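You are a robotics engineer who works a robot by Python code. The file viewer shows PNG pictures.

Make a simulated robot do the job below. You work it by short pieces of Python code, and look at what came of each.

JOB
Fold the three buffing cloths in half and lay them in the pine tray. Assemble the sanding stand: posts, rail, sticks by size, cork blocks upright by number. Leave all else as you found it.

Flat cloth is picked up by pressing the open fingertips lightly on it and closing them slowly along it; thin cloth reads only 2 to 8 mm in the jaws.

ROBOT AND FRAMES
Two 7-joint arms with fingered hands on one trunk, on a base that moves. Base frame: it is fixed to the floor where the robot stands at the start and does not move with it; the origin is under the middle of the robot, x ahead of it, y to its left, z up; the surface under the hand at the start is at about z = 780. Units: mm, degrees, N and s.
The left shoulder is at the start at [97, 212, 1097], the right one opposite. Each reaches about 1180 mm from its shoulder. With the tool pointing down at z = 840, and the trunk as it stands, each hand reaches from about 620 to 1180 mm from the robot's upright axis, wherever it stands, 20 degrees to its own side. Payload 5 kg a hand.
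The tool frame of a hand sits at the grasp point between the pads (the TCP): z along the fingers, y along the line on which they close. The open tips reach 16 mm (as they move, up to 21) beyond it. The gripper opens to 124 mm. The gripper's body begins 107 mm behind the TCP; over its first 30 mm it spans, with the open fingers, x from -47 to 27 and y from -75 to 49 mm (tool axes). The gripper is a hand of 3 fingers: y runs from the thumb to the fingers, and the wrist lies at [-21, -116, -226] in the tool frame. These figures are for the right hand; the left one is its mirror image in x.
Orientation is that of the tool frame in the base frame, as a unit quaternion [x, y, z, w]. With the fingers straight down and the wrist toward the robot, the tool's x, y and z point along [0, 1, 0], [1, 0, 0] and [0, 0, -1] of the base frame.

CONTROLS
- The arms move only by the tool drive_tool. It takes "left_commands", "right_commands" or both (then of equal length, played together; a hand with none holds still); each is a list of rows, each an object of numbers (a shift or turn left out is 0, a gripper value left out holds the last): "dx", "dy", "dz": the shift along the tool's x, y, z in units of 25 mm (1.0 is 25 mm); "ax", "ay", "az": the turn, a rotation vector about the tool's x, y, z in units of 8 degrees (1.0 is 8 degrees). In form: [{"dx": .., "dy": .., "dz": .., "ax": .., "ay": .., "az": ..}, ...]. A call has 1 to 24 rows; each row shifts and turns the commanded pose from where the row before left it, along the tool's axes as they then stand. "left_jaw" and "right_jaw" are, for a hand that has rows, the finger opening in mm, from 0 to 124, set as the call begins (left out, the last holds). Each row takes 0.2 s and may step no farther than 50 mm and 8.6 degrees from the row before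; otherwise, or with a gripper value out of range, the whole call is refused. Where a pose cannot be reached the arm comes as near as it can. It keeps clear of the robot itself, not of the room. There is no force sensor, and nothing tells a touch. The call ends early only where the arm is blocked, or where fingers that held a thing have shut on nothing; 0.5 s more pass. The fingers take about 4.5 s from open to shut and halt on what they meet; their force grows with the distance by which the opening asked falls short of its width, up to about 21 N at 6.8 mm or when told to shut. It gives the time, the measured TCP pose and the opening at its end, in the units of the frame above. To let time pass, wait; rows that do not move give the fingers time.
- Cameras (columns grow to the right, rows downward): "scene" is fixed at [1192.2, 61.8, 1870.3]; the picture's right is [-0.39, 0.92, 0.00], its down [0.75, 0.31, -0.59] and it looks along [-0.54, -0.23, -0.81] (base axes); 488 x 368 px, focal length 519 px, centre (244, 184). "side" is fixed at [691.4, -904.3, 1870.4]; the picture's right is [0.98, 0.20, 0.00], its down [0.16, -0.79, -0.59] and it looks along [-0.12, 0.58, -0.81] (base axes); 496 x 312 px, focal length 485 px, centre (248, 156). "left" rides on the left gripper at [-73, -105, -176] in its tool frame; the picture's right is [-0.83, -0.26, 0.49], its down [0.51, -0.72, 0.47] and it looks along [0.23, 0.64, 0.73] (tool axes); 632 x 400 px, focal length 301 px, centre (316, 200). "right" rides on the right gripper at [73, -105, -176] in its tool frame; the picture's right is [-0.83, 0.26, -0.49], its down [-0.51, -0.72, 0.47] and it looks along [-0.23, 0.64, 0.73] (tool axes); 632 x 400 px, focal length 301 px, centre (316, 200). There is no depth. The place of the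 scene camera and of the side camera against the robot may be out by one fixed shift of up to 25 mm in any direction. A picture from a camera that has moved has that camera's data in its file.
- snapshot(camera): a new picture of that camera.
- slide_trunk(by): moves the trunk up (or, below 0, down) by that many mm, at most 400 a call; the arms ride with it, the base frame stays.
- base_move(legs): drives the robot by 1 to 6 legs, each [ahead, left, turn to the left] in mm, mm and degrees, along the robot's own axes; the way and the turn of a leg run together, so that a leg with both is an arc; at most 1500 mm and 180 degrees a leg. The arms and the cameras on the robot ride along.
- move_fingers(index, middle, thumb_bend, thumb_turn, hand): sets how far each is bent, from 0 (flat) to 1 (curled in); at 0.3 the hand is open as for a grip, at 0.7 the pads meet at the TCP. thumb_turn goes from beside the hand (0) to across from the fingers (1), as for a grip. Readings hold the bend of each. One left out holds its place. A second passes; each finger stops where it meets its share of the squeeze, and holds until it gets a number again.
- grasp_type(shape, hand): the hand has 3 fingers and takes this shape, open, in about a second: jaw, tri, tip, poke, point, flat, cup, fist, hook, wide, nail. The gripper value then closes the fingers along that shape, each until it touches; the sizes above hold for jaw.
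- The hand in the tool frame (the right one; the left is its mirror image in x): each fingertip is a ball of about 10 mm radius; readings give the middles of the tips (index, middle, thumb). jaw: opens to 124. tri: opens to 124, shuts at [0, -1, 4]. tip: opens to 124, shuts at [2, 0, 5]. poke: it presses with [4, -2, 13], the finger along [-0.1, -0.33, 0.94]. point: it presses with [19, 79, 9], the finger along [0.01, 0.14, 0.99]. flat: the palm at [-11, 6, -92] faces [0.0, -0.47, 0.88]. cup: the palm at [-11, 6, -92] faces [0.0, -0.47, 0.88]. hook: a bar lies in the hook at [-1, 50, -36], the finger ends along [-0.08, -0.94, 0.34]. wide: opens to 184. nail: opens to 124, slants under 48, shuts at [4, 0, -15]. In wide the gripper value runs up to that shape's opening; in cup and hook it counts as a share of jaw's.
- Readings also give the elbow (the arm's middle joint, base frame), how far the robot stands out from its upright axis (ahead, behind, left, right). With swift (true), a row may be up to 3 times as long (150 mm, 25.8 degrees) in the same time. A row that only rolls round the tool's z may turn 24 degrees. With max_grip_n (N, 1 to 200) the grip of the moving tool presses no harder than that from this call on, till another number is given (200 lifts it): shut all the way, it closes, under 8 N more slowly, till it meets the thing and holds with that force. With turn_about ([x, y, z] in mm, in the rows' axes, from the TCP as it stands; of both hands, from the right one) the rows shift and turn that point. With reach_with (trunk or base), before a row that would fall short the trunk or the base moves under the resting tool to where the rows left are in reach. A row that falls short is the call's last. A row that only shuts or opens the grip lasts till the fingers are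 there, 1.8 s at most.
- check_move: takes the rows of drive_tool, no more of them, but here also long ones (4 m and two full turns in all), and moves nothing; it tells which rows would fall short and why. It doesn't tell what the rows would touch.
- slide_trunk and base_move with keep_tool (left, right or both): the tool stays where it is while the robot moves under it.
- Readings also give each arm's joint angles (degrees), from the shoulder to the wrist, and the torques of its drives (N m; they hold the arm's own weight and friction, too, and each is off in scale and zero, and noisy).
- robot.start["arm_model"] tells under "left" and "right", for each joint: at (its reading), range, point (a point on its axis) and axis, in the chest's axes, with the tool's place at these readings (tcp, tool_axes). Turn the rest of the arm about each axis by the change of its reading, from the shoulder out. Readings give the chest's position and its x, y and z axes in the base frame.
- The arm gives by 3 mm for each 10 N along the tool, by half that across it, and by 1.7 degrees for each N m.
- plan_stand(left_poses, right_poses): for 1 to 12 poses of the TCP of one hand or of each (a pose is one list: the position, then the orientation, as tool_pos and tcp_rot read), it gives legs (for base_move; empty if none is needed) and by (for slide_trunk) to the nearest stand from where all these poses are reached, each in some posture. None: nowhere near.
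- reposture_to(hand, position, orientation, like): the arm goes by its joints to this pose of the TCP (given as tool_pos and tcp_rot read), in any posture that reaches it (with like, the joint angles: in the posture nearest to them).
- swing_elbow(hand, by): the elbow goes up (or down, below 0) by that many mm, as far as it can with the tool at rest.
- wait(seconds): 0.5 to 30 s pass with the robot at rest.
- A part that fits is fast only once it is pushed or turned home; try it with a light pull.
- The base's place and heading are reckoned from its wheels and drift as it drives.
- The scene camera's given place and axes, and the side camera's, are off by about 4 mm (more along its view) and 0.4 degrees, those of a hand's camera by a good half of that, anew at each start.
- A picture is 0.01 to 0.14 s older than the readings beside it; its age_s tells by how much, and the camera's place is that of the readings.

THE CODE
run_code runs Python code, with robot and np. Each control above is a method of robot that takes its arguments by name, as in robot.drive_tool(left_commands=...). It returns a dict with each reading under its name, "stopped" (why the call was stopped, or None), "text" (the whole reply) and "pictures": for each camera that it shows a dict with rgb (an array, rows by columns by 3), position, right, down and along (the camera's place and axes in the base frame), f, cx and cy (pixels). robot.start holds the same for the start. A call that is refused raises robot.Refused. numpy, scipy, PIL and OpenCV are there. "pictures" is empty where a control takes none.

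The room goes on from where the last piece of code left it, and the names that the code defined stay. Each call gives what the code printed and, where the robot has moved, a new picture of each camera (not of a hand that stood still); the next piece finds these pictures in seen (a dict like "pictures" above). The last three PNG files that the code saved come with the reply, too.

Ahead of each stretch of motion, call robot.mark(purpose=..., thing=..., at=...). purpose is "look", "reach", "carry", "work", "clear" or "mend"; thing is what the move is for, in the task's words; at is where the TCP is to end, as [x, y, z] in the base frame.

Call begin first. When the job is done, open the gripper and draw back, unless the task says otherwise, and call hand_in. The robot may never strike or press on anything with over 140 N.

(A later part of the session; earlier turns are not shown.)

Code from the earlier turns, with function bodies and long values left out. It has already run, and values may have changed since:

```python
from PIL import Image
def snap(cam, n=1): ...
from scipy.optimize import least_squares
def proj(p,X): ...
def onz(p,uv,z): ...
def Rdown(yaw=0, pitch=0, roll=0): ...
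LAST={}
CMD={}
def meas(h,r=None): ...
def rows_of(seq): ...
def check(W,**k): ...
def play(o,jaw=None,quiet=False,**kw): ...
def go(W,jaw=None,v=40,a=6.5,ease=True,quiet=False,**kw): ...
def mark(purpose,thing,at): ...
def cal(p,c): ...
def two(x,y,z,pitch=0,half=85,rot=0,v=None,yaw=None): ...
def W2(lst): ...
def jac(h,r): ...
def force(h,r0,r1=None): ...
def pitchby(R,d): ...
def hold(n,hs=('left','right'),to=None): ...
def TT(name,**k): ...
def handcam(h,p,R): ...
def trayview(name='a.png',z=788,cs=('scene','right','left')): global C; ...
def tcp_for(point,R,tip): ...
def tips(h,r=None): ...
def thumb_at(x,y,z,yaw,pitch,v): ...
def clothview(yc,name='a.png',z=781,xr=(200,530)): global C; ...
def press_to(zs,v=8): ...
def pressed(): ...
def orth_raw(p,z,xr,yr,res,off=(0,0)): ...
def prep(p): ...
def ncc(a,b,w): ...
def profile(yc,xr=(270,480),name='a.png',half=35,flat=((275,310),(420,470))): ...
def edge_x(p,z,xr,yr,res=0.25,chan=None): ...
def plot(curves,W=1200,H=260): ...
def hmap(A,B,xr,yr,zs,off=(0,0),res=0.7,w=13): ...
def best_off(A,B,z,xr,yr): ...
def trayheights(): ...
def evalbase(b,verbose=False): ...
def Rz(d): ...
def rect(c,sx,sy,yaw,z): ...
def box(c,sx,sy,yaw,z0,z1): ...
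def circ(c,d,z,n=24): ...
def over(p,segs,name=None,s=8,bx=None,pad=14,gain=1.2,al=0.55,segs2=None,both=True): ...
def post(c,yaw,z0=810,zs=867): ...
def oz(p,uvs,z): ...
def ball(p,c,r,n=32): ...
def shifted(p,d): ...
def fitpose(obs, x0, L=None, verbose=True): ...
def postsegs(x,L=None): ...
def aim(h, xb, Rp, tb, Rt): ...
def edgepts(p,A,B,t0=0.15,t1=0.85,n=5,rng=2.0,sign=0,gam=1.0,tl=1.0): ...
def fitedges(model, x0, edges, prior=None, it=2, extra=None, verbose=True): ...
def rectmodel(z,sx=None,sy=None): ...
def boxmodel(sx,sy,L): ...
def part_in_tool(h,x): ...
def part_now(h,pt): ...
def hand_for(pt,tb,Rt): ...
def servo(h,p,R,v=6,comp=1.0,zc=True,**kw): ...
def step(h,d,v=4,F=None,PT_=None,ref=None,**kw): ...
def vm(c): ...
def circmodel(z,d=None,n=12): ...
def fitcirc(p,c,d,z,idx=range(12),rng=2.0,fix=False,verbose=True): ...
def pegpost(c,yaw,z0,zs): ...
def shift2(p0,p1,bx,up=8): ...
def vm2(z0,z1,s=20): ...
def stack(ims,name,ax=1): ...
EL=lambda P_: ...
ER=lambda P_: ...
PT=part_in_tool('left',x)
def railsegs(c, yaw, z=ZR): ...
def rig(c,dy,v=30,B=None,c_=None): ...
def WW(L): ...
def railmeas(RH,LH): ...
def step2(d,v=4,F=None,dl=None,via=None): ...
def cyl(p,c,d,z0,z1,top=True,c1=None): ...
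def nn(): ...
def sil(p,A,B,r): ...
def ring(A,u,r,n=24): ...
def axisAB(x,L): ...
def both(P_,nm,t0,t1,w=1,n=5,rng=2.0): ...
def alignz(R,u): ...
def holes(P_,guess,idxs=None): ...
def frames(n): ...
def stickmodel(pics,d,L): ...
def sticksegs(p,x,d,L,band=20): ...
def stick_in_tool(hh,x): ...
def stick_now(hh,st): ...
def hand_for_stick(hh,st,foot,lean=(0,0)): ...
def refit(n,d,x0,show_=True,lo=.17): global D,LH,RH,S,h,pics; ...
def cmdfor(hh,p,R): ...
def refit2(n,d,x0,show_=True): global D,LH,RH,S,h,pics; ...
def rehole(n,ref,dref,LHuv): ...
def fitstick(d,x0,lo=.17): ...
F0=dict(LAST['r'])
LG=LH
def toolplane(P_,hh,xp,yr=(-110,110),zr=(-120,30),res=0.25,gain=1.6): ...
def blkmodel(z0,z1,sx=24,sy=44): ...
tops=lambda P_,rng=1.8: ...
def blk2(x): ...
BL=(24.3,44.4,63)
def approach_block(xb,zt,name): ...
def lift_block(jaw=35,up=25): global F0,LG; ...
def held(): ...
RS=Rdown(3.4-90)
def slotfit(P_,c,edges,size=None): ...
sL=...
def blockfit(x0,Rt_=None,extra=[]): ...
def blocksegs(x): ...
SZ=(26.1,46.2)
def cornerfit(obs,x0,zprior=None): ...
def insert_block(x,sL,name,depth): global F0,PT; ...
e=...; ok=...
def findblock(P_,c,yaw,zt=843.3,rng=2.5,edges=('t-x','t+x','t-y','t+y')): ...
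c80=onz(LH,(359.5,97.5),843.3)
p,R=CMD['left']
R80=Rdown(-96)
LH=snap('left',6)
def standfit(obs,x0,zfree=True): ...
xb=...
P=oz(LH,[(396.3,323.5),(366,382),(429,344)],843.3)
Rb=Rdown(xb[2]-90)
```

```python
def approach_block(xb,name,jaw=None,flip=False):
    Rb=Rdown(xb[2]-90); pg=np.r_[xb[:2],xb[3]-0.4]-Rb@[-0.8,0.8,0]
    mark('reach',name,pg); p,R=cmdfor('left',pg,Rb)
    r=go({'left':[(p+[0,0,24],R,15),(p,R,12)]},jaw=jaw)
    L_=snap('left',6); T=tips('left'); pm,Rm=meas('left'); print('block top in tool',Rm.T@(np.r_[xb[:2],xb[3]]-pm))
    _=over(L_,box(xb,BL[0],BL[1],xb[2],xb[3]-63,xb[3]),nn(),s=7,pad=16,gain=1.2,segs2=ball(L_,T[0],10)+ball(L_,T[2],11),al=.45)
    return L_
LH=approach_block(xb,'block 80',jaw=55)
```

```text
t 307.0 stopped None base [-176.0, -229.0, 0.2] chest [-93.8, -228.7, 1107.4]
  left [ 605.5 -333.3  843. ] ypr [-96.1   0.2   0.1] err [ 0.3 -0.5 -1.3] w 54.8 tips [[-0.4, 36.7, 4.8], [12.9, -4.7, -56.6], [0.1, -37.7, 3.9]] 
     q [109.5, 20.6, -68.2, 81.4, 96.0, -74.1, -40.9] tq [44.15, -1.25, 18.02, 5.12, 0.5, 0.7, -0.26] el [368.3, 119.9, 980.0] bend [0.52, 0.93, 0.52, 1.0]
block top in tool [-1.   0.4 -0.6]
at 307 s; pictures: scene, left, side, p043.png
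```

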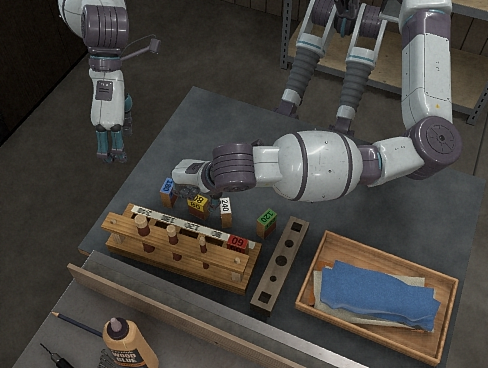

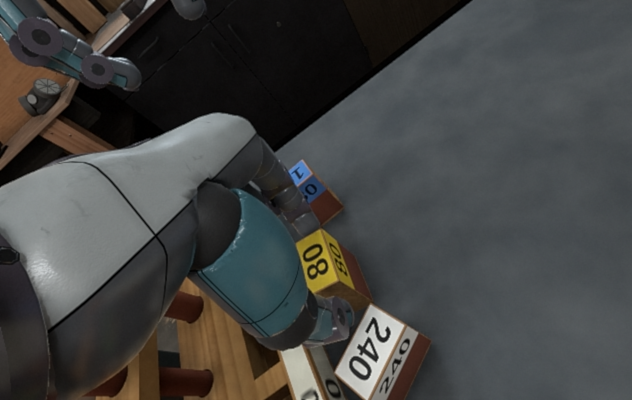

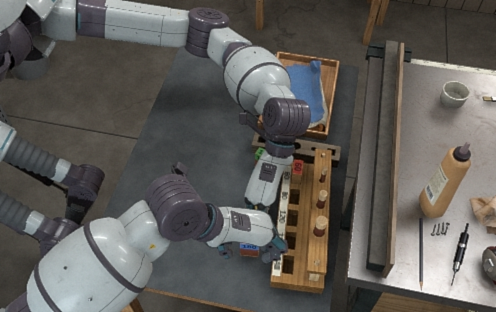

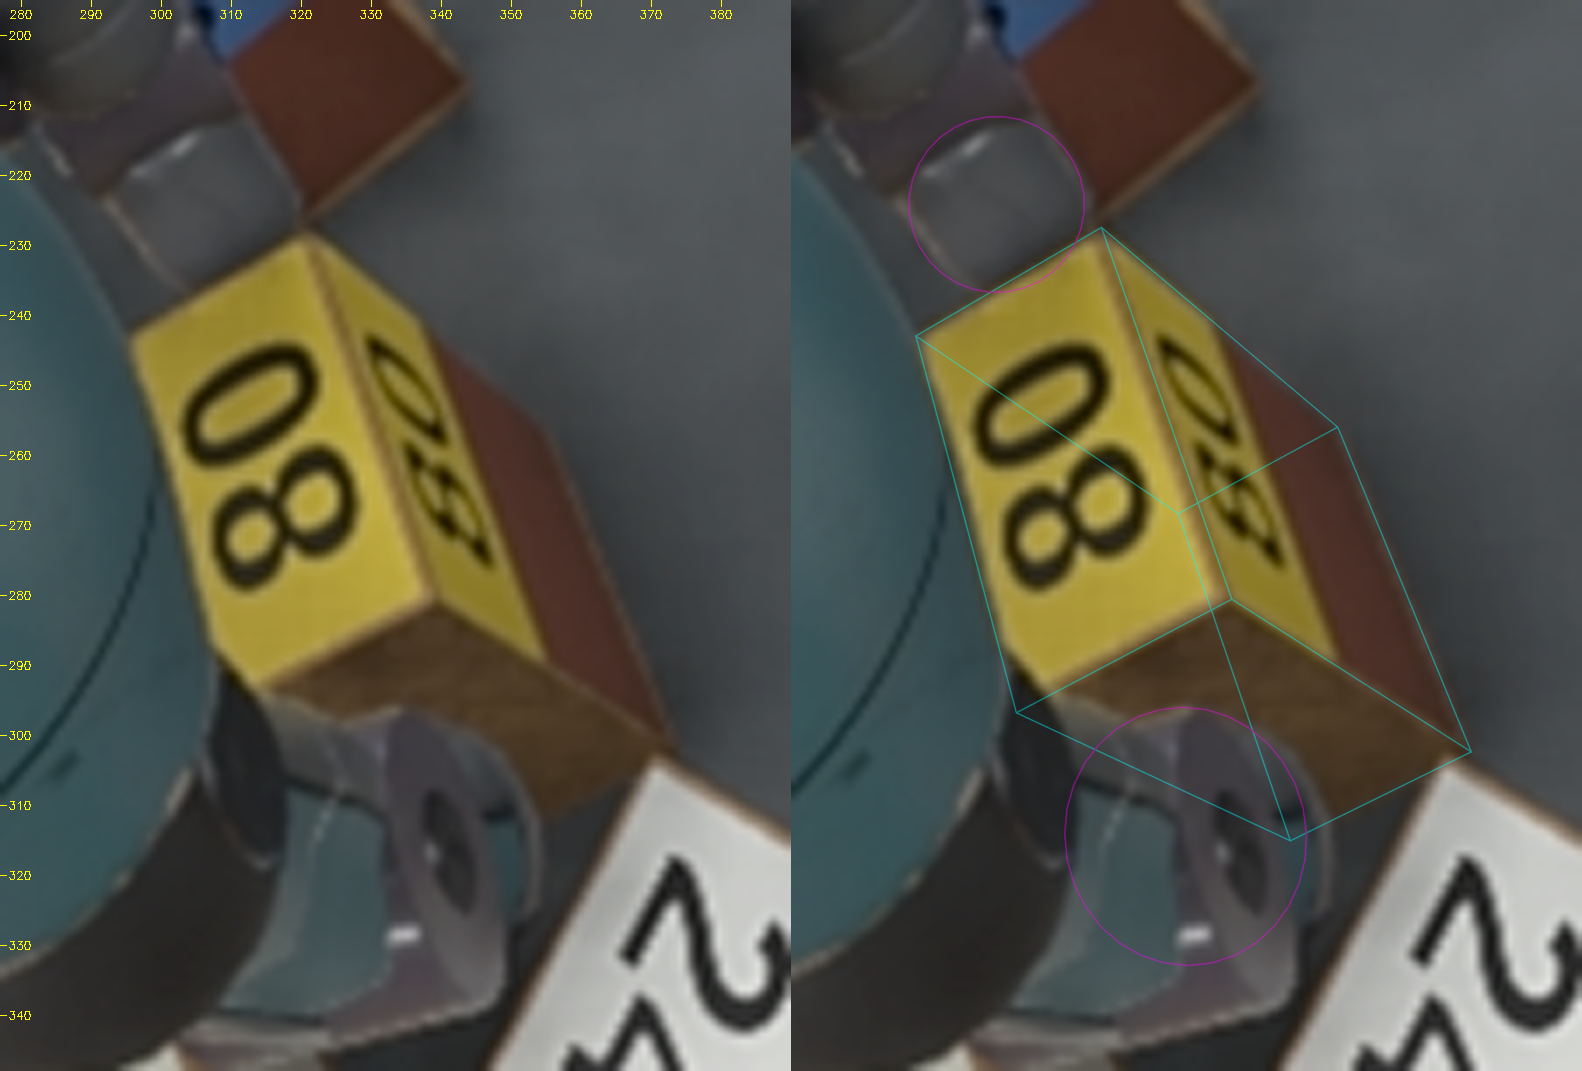

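```python
import inspect
def lift_block(jaw=35):
    global LG,F0
    F0=dict(LAST['r'])
    r=play(hold(5,('left',)),jaw=jaw); LG=snap('left',4); ok=(36<r['left_width']<47) and not r['stopped']
    return ok
ok=lift_block(35); print(ok)
if ok:
    p,R=CMD['left']; mark('carry','cork block 80',[683.6,-261,895])
    r=go({'left':[(p+[0,0,28],R,15)]}); print(held())
```

```text
t 309.3 stopped None base [-176.0, -229.0, 0.2] chest [-93.9, -228.7, 1107.4]
  left [ 605.5 -333.3  843.1] ypr [-96.1   0.2   0.1] err [ 0.3 -0.5 -1.2] w 38.0 tips [[-1.6, 28.7, 4.9], [12.3, -2.8, -70.7], [-0.1, -30.1, 3.1]] 
     q [109.4, 20.6, -68.2, 81.4, 96.1, -74.1, -40.9] tq [43.06, -0.29, 17.32, 4.15, 0.33, 0.7, -0.24] el [368.3, 119.9, 980.0] bend [0.57, 1.0, 0.58, 1.0]
True
t 310.6 stopped None base [-176.0, -229.0, 0.2] chest [-93.8, -228.7, 1107.1]
  left [ 605.7 -332.9  870.9] ypr [-96.1   0.2   0.2] err [ 0.5 -0.1 -1.4] w 37.7 tips [[-1.6, 28.7, 4.9], [12.3, -2.8, -70.7], [-0.1, -30.1, 3.1]] 
     q [111.6, 20.7, -68.0, 81.5, 97.5, -75.2, -39.9] tq [44.07, -2.66, 17.97, 3.47, 0.52, 0.65, -0.36] el [372.0, 120.1, 996.8] bend [0.57, 1.0, 0.57, 1.0]
label shift in hand (array([0.8, 0.2]), 0.99) 37.7 [[-1.6, 28.7, 4.9], [12.3, -2.8, -70.7], [-0.1, -30.1, 3.1]]
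True
at 311 s; pictures: scene, left, side
```

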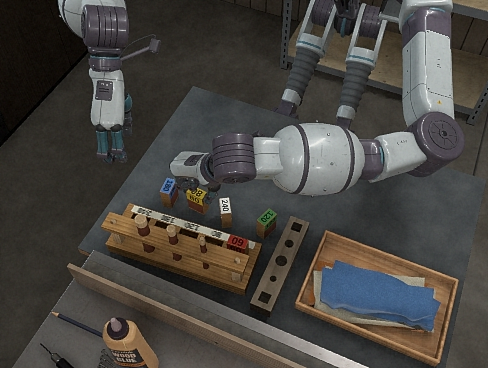

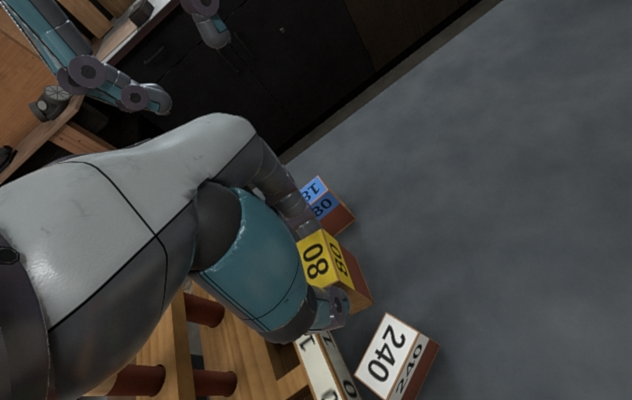

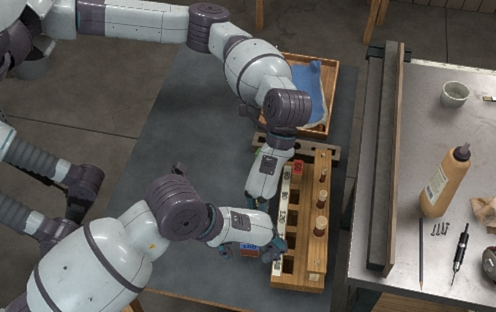

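```python
c80=np.array([683.6,-261.0])
p,R=CMD['left']
W={'left':[(np.r_[p[0]+14,p[1]+10,906],Rdown(-94)),(np.r_[c80[0]-12,c80[1]-10,908],Rdown(-88)),(np.r_[c80[0]+0.5,c80[1]-0.5,896],RS)]}
print(check(W))
r=go(W,v=28); print(held())
LH=snap('left',6); RH=snap('right',6)
pm,Rm=meas('left'); x0=np.r_[pm+Rm@[-1,0.4,62.4],0,0,3.4]
stack([over(P_,blocksegs(x0),s=7,pad=16,gain=1.4,segs2=rect(c80,*SZ,3.6,810.5),al=.45) for P_ in (LH,RH)],nn())
```

```text
5 rows: every row is in reach
left fingertips at the last pose, as now bent (base frame): [[685.0, -291.0, 890.0], [697.0, -258.0, 966.0], [683.0, -232.0, 892.0]]
{'stopped': None, 'text': 'every row is in reach\nleft fingertips at the last pose, as now bent (base frame): [[685.0, -291.0, 890.0], [697.0, -258.0, 966.0], [683.0, -232.0, 892.0]]', 'every row is in reach': '', 'left fingertips at the last pose, as now bent (base frame)': [[685.0, -291.0, 890.0], [697.0, -258.0, 966.0], [683.0, -232.0, 892.0]], 'pictures': {}}
t 312.4 stopped None base [-176.0, -229.0, 0.2] chest [-93.3, -228.7, 1106.9]
  left [ 684.6 -261.8  894.4] ypr [-86.6  -0.   -0.2] err [ 0.5 -0.3 -1.6] w 38.0 tips [[-1.6, 28.7, 4.9], [12.3, -2.8, -70.7], [-0.4, -31.5, 3.2]] 
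     q [114.2, 22.5, -66.2, 71.9, 97.7, -76.5, -41.2] tq [47.65, -1.01, 15.68, 3.58, 0.39, 0.98, -0.28] el [371.0, 134.9, 1018.1] bend [0.57, 1.0, 0.57, 1.0]
label shift in hand (array([0.6, 0.5]), 0.98) 38.0 [[-1.6, 28.7, 4.9], [12.3, -2.8, -70.7], [-0.4, -31.5, 3.2]]
True
at 312 s; pictures: scene, left, side
```

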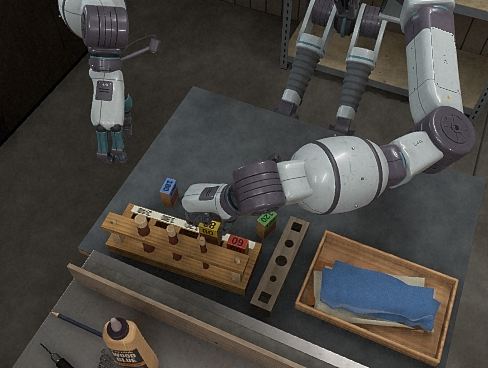

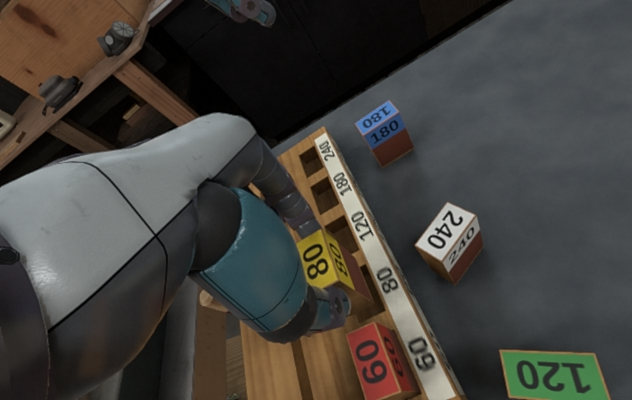

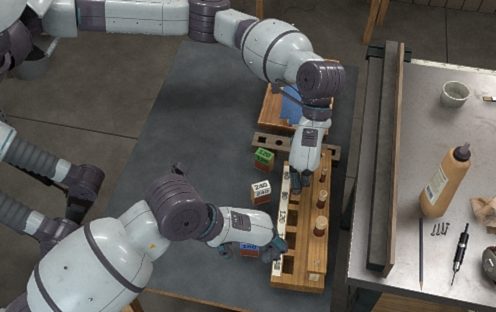

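```python
off=np.array([6,-2.7,0])
RHs=shifted(RH,-off)
a=over(LH,blocksegs(x0),s=7,pad=16,gain=1.4,segs2=rect(c80,*SZ,3.6,810.5),al=.45)
b=over(RHs,blocksegs(x0),s=7,pad=16,gain=1.4,segs2=rect(c80,*SZ,3.6,810.5),al=.45)
Image.fromarray(a).save(nn()); Image.fromarray(b).save(nn())
```

```text
at 312 s; pictures: p045.png, p046.png
```

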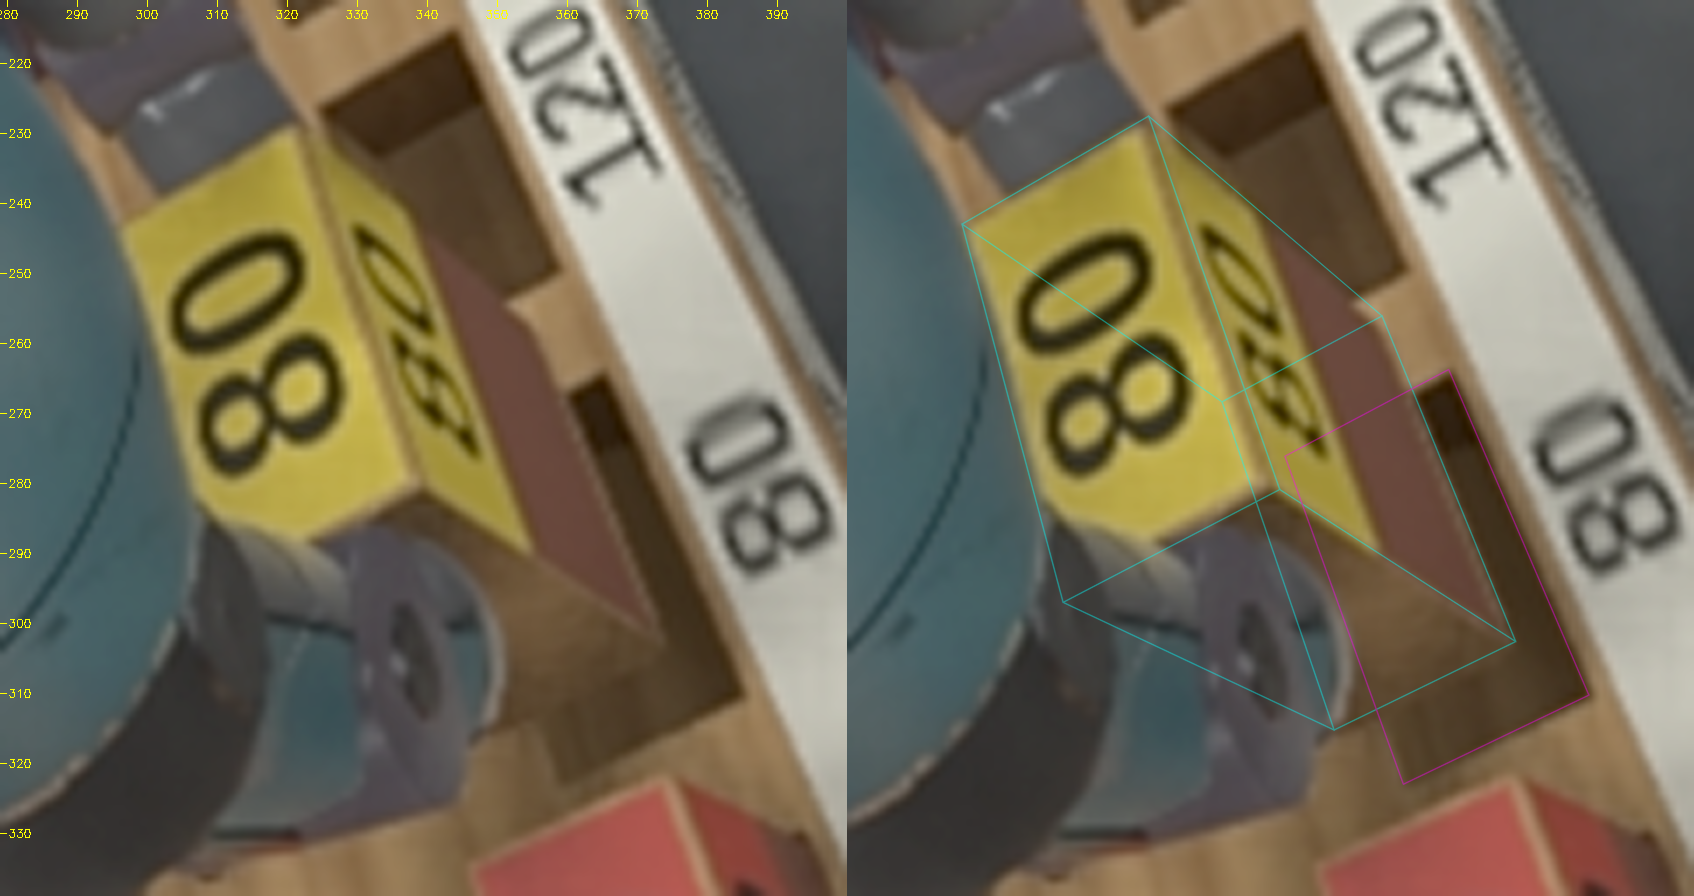

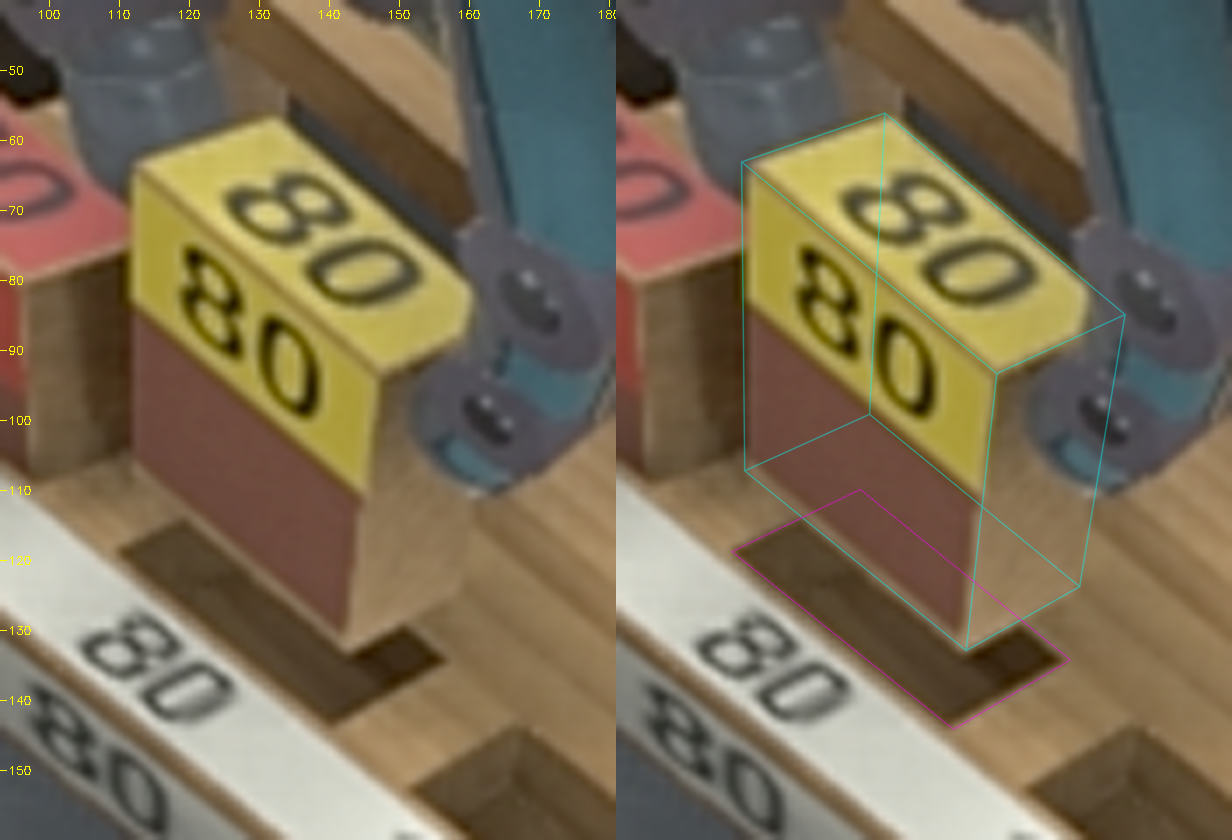

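```python
def cropof(p,segs,pad):
    allp=np.array([q for sg in segs for q in sg]); uv=proj(p,allp); return max(0,int(uv[:,0].min()-pad)),max(0,int(uv[:,1].min()-pad))
sg=blocksegs(x0)+rect(c80,*SZ,3.6,810.5)
oL=np.array(cropof(LH,sg,16)); oR=np.array(cropof(RHs,sg,16)); print(oL,oR)
sL=slotfit(LH,c80,[('-x',dict(rng=1.5)),('+y',dict(rng=2)),('-y',dict(t0=0.03,t1=0.2,rng=2))],size=SZ) if 't0' in inspect.signature(edgepts).parameters else None
```

```text
[279 211] [93 40]
[682.89, -260.49, 3.85] | -x:5 0.00/0.04 +y:5 0.04/0.07 -y:5 0.04/0.06
at 312 s; pictures: none, as the robot has not moved
```

```python
sR=slotfit(RH,c80+off[:2],[('-x',dict(rng=1.0)),('-y',dict(rng=2)),('+y',dict(t0=0.6,t1=0.9,rng=2))],size=SZ)
R2=shifted(RH,np.r_[sL[:2]-sR[:2],0]); print(sR[:2]-sL[:2])
zl=lambda u,v:oL+np.array([u,v])/7; zr=lambda u,v:oR+np.array([u,v])/7
x=cornerfit([(LH,(-1,-1,1),zl(299,118)),(LH,(-1,1,1),zl(426,487)),(LH,(1,-1,1),zl(119,226)),(LH,(-1,-1,0),zl(529,319)),(LH,(-1,1,0),zl(664,641)),
 (R2,(-1,1,1),zr(131,163)),(R2,(1,1,1),zr(274,115)),(R2,(-1,-1,1),zr(383,375)),(R2,(-1,-1,0),zr(349,652)),(R2,(-1,1,0),zr(134,470)),(R2,(1,-1,0),zr(462,590))],x0)
print(x0, part_in_tool('left',x)[0])
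```

```text
[689.57, -263.31, 3.66] | -x:0 9.00/9.00 -y:5 -0.12/0.08 +y:5 -0.12/0.03
[ 6.7 -2.8]
[ 683.5 -262.2  831.8    0.2    0.1    3.2] res [ 0.4 -0.2  0.6  0.4 -0.5 -0.3  1.  -0.2  0.6  0.3  0.3 -0.1  0.3 -0.1  0.6 -0.1  0.7 -0.3 -0.1 -0.1  0.7 -0.5 -0. ]
[ 683.4 -262.3  832.     0.     0.     3.4] [-0.9  0.3 62.6]
at 312 s; pictures: none, as the robot has not moved
```

```python
def slotcorners(P_,obs,c):
    def f(x): return np.r_[np.concatenate([proj(P_,np.r_[x[:2],810.5]+Rz(x[2])@np.array([sx*SZ[0]/2,sy*SZ[1]/2,0]))-np.array(uv) for (sx,sy),uv in obs]),(x[2]-3.8)*0.3]
    r=least_squares(f,np.r_[c[:2],3.8]); print(r.x.round(2),r.fun.round(1)); return r.x
sR=slotcorners(RH,[((-1,1),zr(117,552)),((-1,-1),zr(335,725)),((1,-1),zr(449,659))],c80+off[:2])
sR2=slotfit(RH,sR,[('-x',dict(rng=1.3,sign=0)),('-y',dict(rng=2)),('+y',dict(t0=0.6,t1=0.9,rng=2)),('+x',dict(t0=0.03,t1=0.12,rng=1.5))],size=SZ)
R2=shifted(RH,np.r_[sL[:2]-sR2[:2],0]); print(sR2[:2]-sL[:2])
x=cornerfit([(LH,(-1,-1,1),zl(299,118)),(LH,(-1,1,1),zl(426,487)),(LH,(1,-1,1),zl(119,226)),(LH,(-1,-1,0),zl(529,319)),(LH,(-1,1,0),zl(664,641)),
 (R2,(-1,1,1),zr(131,163)),(R2,(1,1,1),zr(274,115)),(R2,(-1,-1,1),zr(383,375)),(R2,(-1,-1,0),zr(349,652)),(R2,(-1,1,0),zr(134,470)),(R2,(1,-1,0),zr(462,590))],x0)
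print(x0, part_in_tool('left',x)[0])
```

```text
[ 689.6 -263.2    3.5] [-0.4 -0.4  0.   0.4  0.5 -0.1 -0.1]
[687.64, -263.31, 4.96] | -x:5 0.38/0.30 -y:5 -0.05/0.17 +y:5 -0.04/0.13 +x:5 0.30/0.06
[ 4.8 -2.8]
[ 684.3 -262.4  831.8    0.3   -0.1    3. ] res [-0.3 -0.2 -0.4  0.3 -1.2 -0.4  0.2 -0.1 -0.5  0.5 -0.6  0.4 -0.5  0.3 -0.4  0.6 -0.1  0.3 -0.8  0.4  0.1  0.1 -0. ]
[ 683.4 -262.3  832.     0.     0.     3.4] [-0.1  0.6 62.6]
at 312 s; pictures: none, as the robot has not moved
```

```python
sR=np.array([689.6,-263.25,3.6]); x=np.array([683.6,-262.2,831.8,0.2,0.1,3.25])
ok,e=insert_block(x,sL,'cork block 80',9); print(ok,e)
```

```text
at rim [-0.2  0.5  2.6] [ 0.2 -0.   3.8]
in [ 0.3 -0.1 -9.3] [ 0.2 -0.   3.7] err [ 0.8 -0.1 -1.3] F [ 1.4 -0.5  0.8]
label shift in hand (array([0.2, 0.5]), 0.97) 38.0 [[-1.6, 28.7, 4.9], [12.3, -2.8, -70.7], [-0.3, -29.2, 3.6]]
True [ 0.8 -0.1 -1.3]
at 315 s; pictures: scene, left, side, p047.png
```

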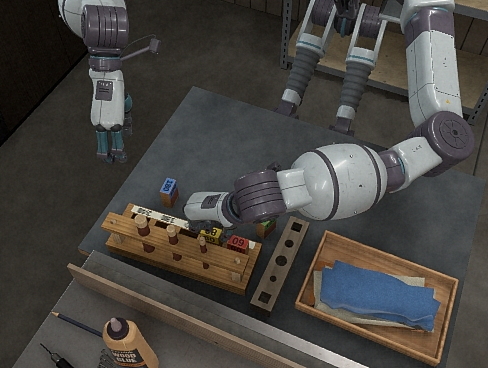

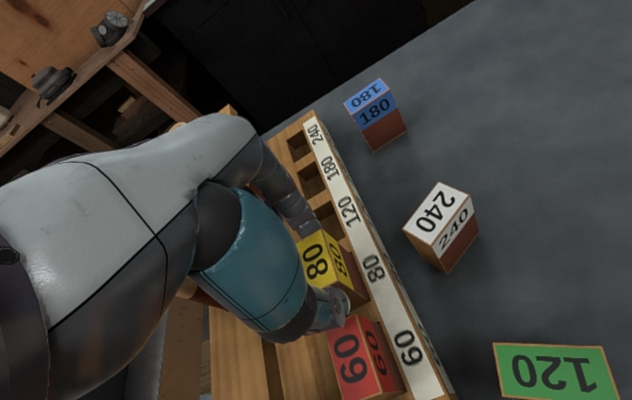

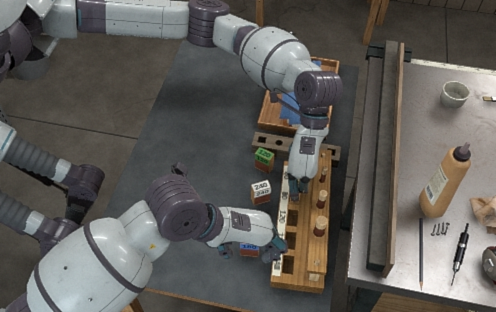

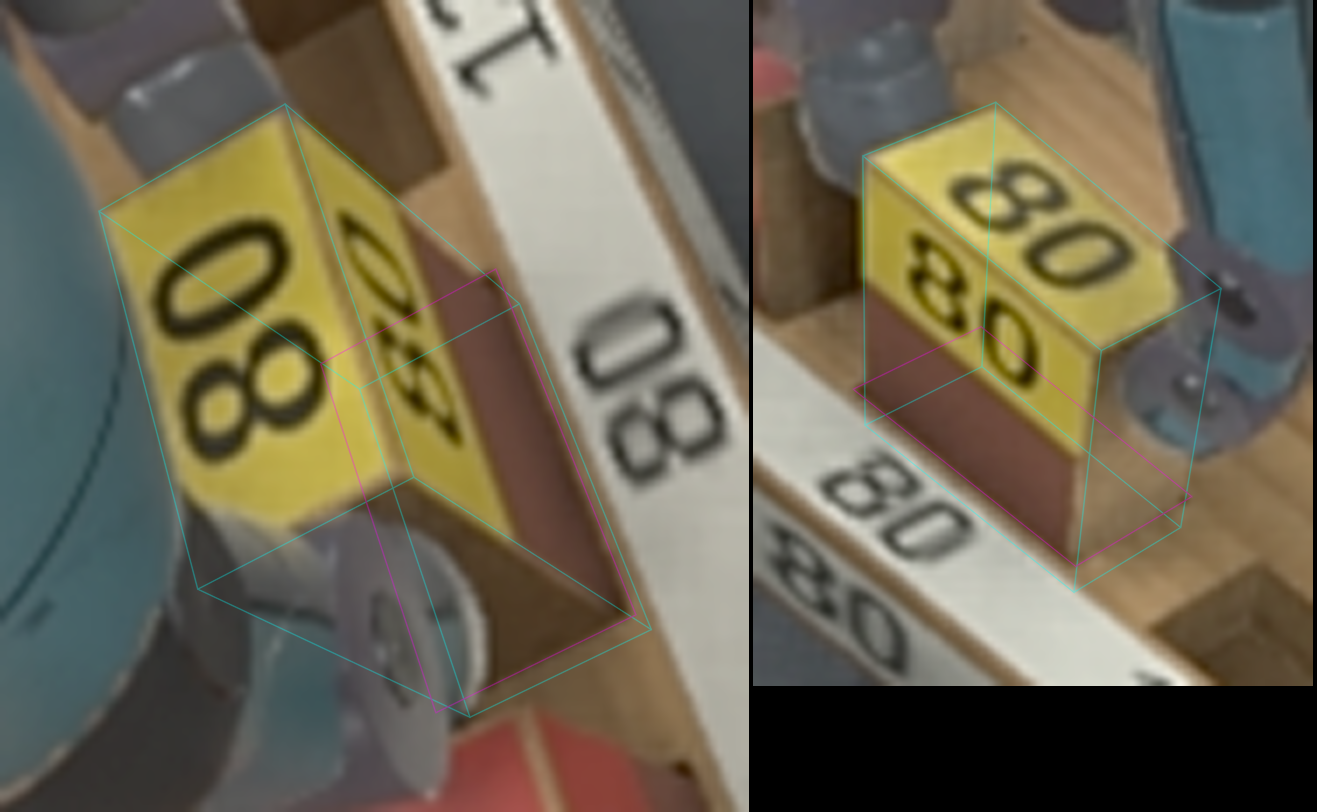

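```python
def release_block(name,jaw=49):
    p,R=CMD['left']; mark('clear',name,p+[0,-2.5,35])
    u=Rz(3.6)@np.array([0,-2.5,0])
    seq=[(p,R),(p+u*0.4+[0,0,0.3],R),(p+u*0.9+[0,0,1.2],R),(p+u+[0,0,2.5],R),(p+u+[0,0,5],R),(p+u+[0,0,11],R),(p+u+[0,0,20],R)]
    return play({'left':seq},jaw=jaw)
L0=snap('left',4)
r=release_block('cork block 80')
L_=snap('left',6); R_=shifted(snap('right',6),np.r_[sL[:2]-sR[:2],0])
xs=np.r_[sL[:2],791.8,0,0,3.7]
stack([over(P_,blocksegs(xs),s=6,pad=24,gain=1.4,al=.35,both=False) for P_ in (L_,R_)],nn())
Image.fromarray(over(L0,box((590,-165),BL[0],BL[1],71,780.3,843.3),s=5,pad=16,al=.5)).save(nn())
```

```text
t 316.6 stopped None base [-176.0, -229.0, 0.2] chest [-93.7, -228.7, 1107.1]
  left [ 684.1 -262.5  884.1] ypr [-86.  -0.   0.] err [ 0.7  0.  -1. ] w 47.3 tips [[-0.4, 34.6, 4.6], [13.1, -4.5, -64.0], [0.4, -35.9, 3.5]] 
     q [113.6, 22.8, -66.7, 72.3, 97.3, -75.4, -40.8] tq [46.83, -0.23, 16.11, 4.59, 0.55, 0.79, -0.52] el [370.0, 137.0, 1014.1] bend [0.53, 0.96, 0.54, 1.0]
at 317 s; pictures: scene, left, side, p048.png, p049.png
```

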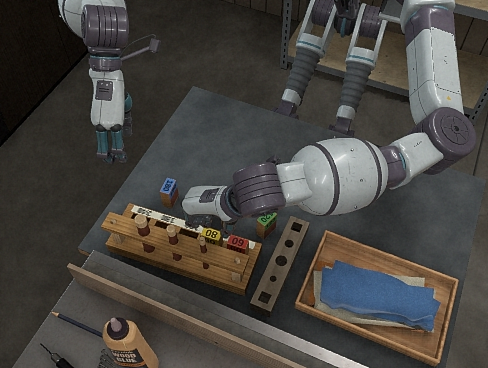

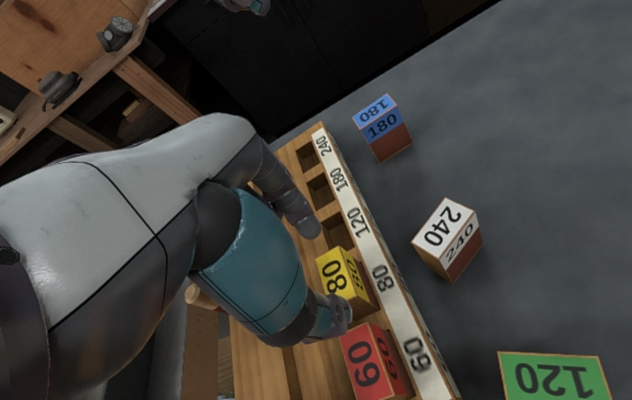

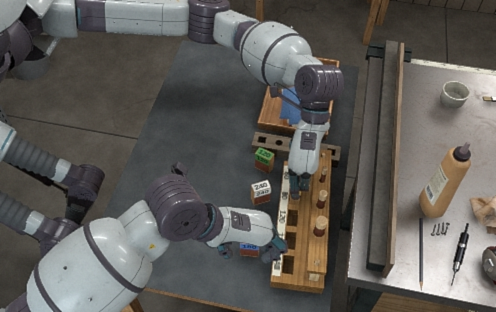

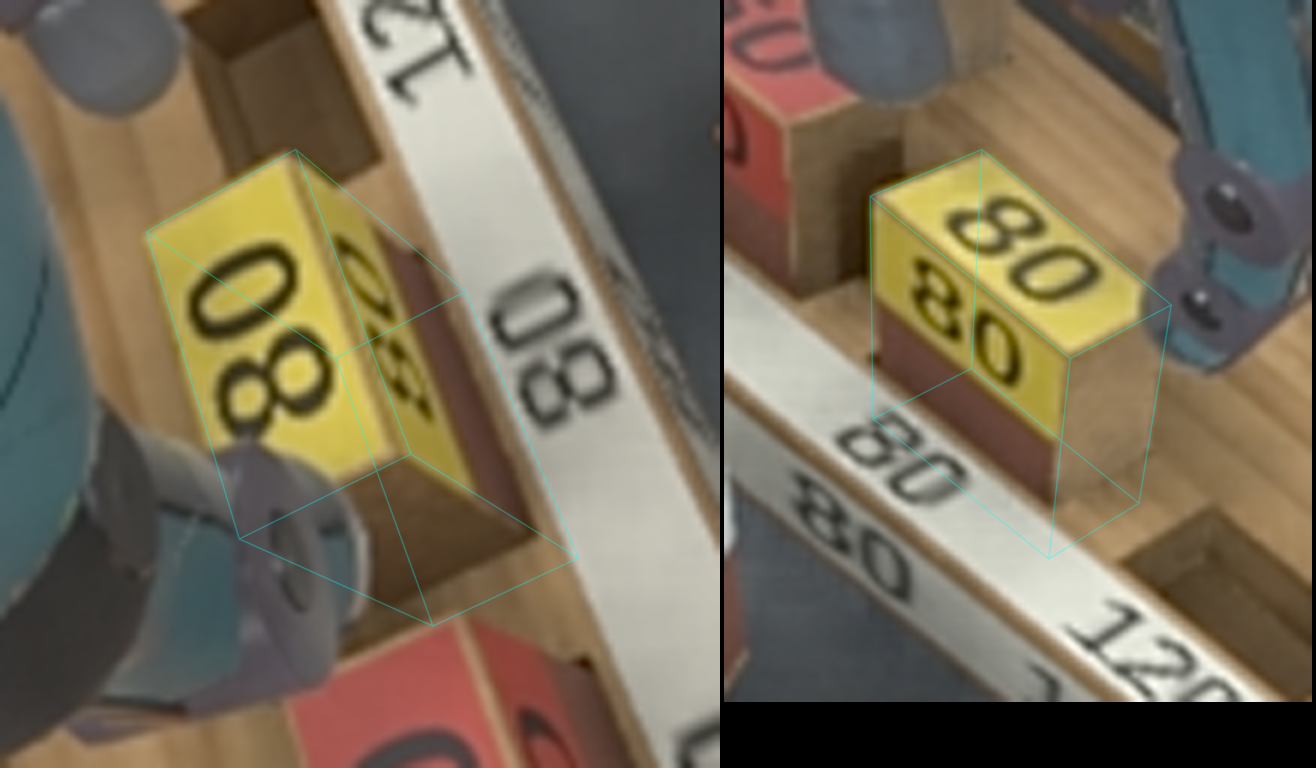

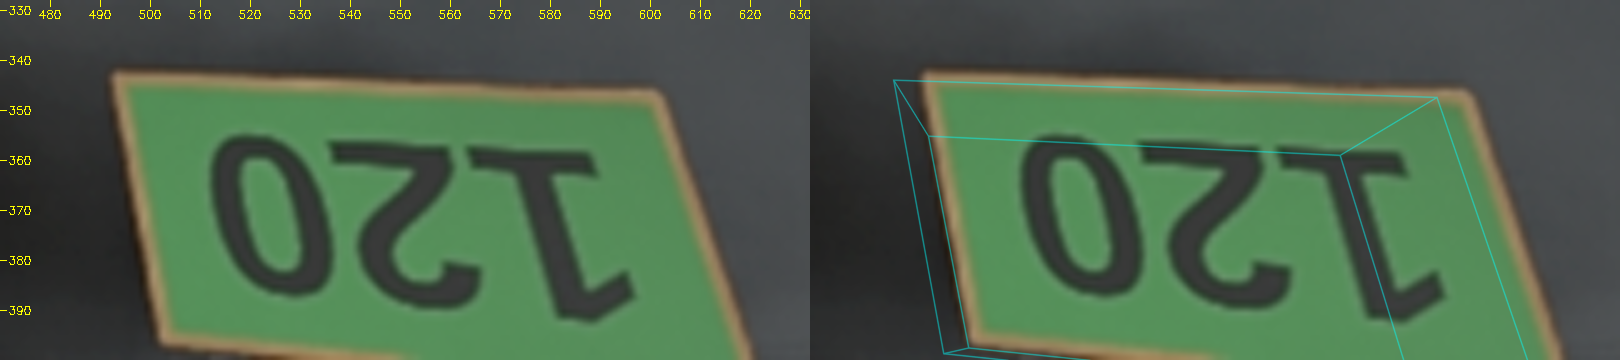

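```python
xb=standfit([(L0,(-1,-1,1),(492.2,342.2)),(L0,(-1,1,1),(602.4,346.2)),(L0,(1,-1,1),(502.2,397))],[590,-165,71])
Rb=Rdown(xb[2]-90); p,R=CMD['left']
W={'left':[(p+[-12,4,17],Rdown(-83)),(np.r_[625,-200,905],Rdown(-45)),(np.r_[xb[:2],892],Rb)]}
c=check(W)
if 'every row' in c['text']:
    mark('reach','cork block 120',np.r_[xb[:2],843])
    r=go(W,jaw=57,v=32)
    LH=snap('left',6)
    Image.fromarray(over(LH,box(xb,BL[0],BL[1],xb[2],xb[3]-63,xb[3]),s=7,pad=16,al=.5)).save(nn())
    print(cropof(LH,box(xb,BL[0],BL[1],xb[2],xb[3]-63,xb[3]),16))
```

```text
[ 587.3 -164.9   70.6  843.2] res [-0.1  0.   0.  -0.   0.  -0.  -0. ]
12 rows: every row is in reach
left fingertips at the last pose, as now bent (base frame): [[620.0, -177.0, 886.0], [588.0, -152.0, 953.0], [554.0, -153.0, 887.0]]
t 319.5 stopped None base [-176.0, -229.0, 0.2] chest [-93.5, -228.7, 1106.9]
  left [ 587.7 -165.7  890.8] ypr [-19.4   0.   -0.2] err [ 0.4 -0.8 -1.2] w 57.1 tips [[0.4, 37.6, 5.5], [12.1, -3.2, -57.3], [-0.2, -38.9, 4.6]] 
     q [113.9, 42.8, -72.7, 112.8, 57.8, -76.9, 49.2] tq [38.12, 1.78, 18.69, 1.69, -1.21, 0.93, -0.2] el [292.0, 282.1, 1029.1] bend [0.51, 0.93, 0.52, 1.0]
(307, 237)
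at 319 s; pictures: scene, left, side, p050.png
```

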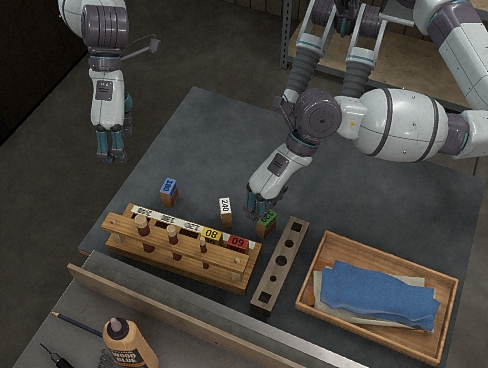

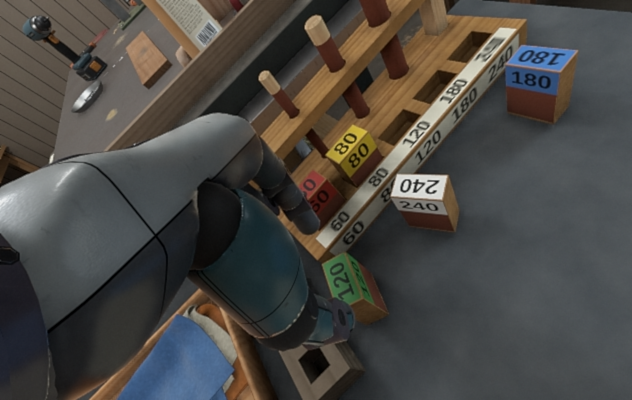

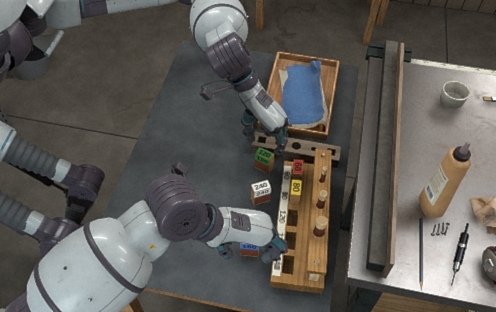

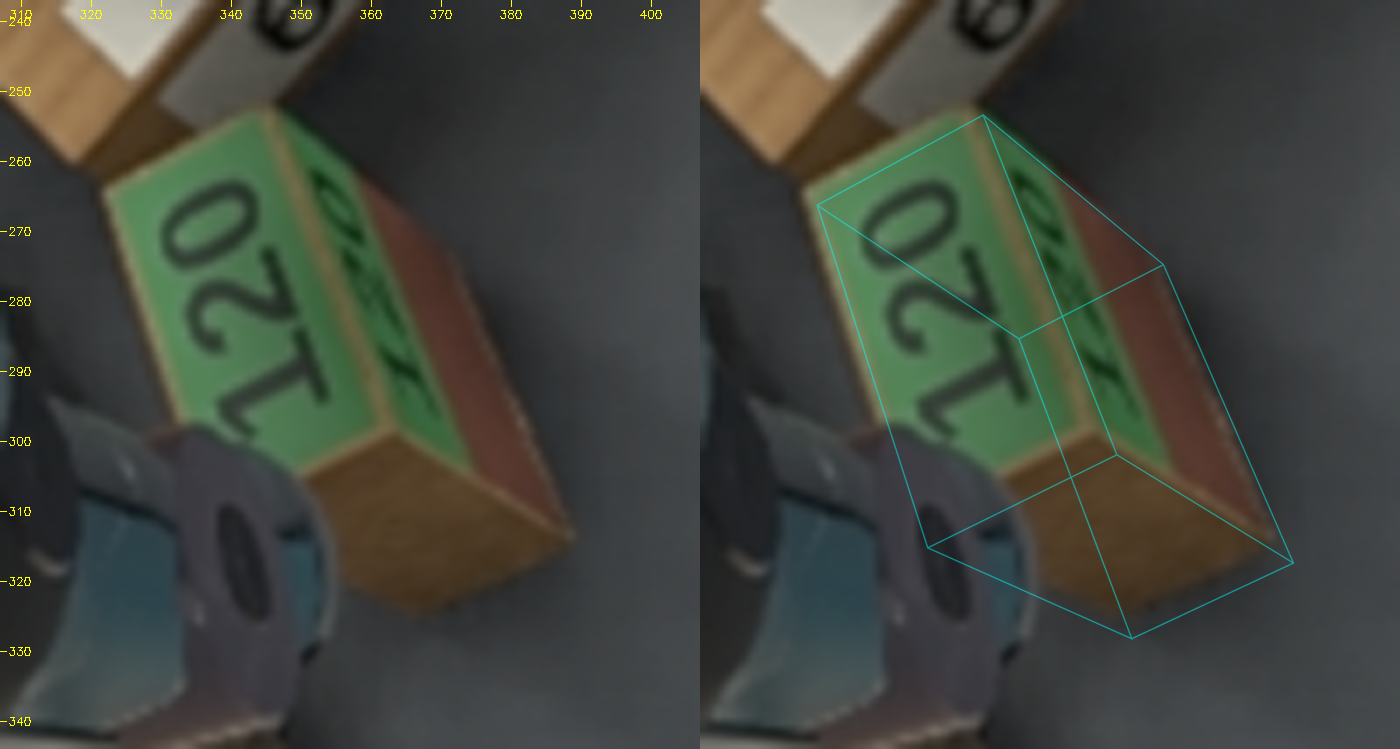

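```python
oL=np.array([307,237])
xb=standfit([(LH,(-1,-1,1),zl(268,101)),(LH,(1,-1,1),zl(100,189)),(LH,(-1,1,1),zl(396,426)),(LH,(-1,-1,0),zl(447,247)),(LH,(-1,1,0),zl(575,540)),(LH,(1,1,0),zl(418,617))],xb[:3])
LA=approach_block(xb,'cork block 120')
```

```text
[ 591.  -164.9   71.1  842.9] res [-0.5 -0.6  0.2 -0.1  0.3  0.4 -0.1  0.1  0.1  0.  -0.2  0.  -0.2]
t 321.1 stopped None base [-176.0, -229.0, 0.2] chest [-93.5, -228.7, 1106.9]
  left [ 590.3 -162.6  842.9] ypr [-19.   -0.3   0.2] err [ 0.2  0.5 -0.8] w 57.1 tips [[0.4, 37.6, 5.5], [12.1, -3.2, -57.3], [-0.2, -38.9, 4.6]] 
     q [110.1, 42.9, -73.9, 112.2, 53.7, -74.8, 49.7] tq [36.55, 2.74, 18.72, 3.2, -1.13, 0.89, -0.22] el [287.2, 283.1, 1003.9] bend [0.51, 0.93, 0.52, 1.0]
block top in tool [-2.   1.4  0. ]
at 321 s; pictures: scene, left, side, p051.png
```

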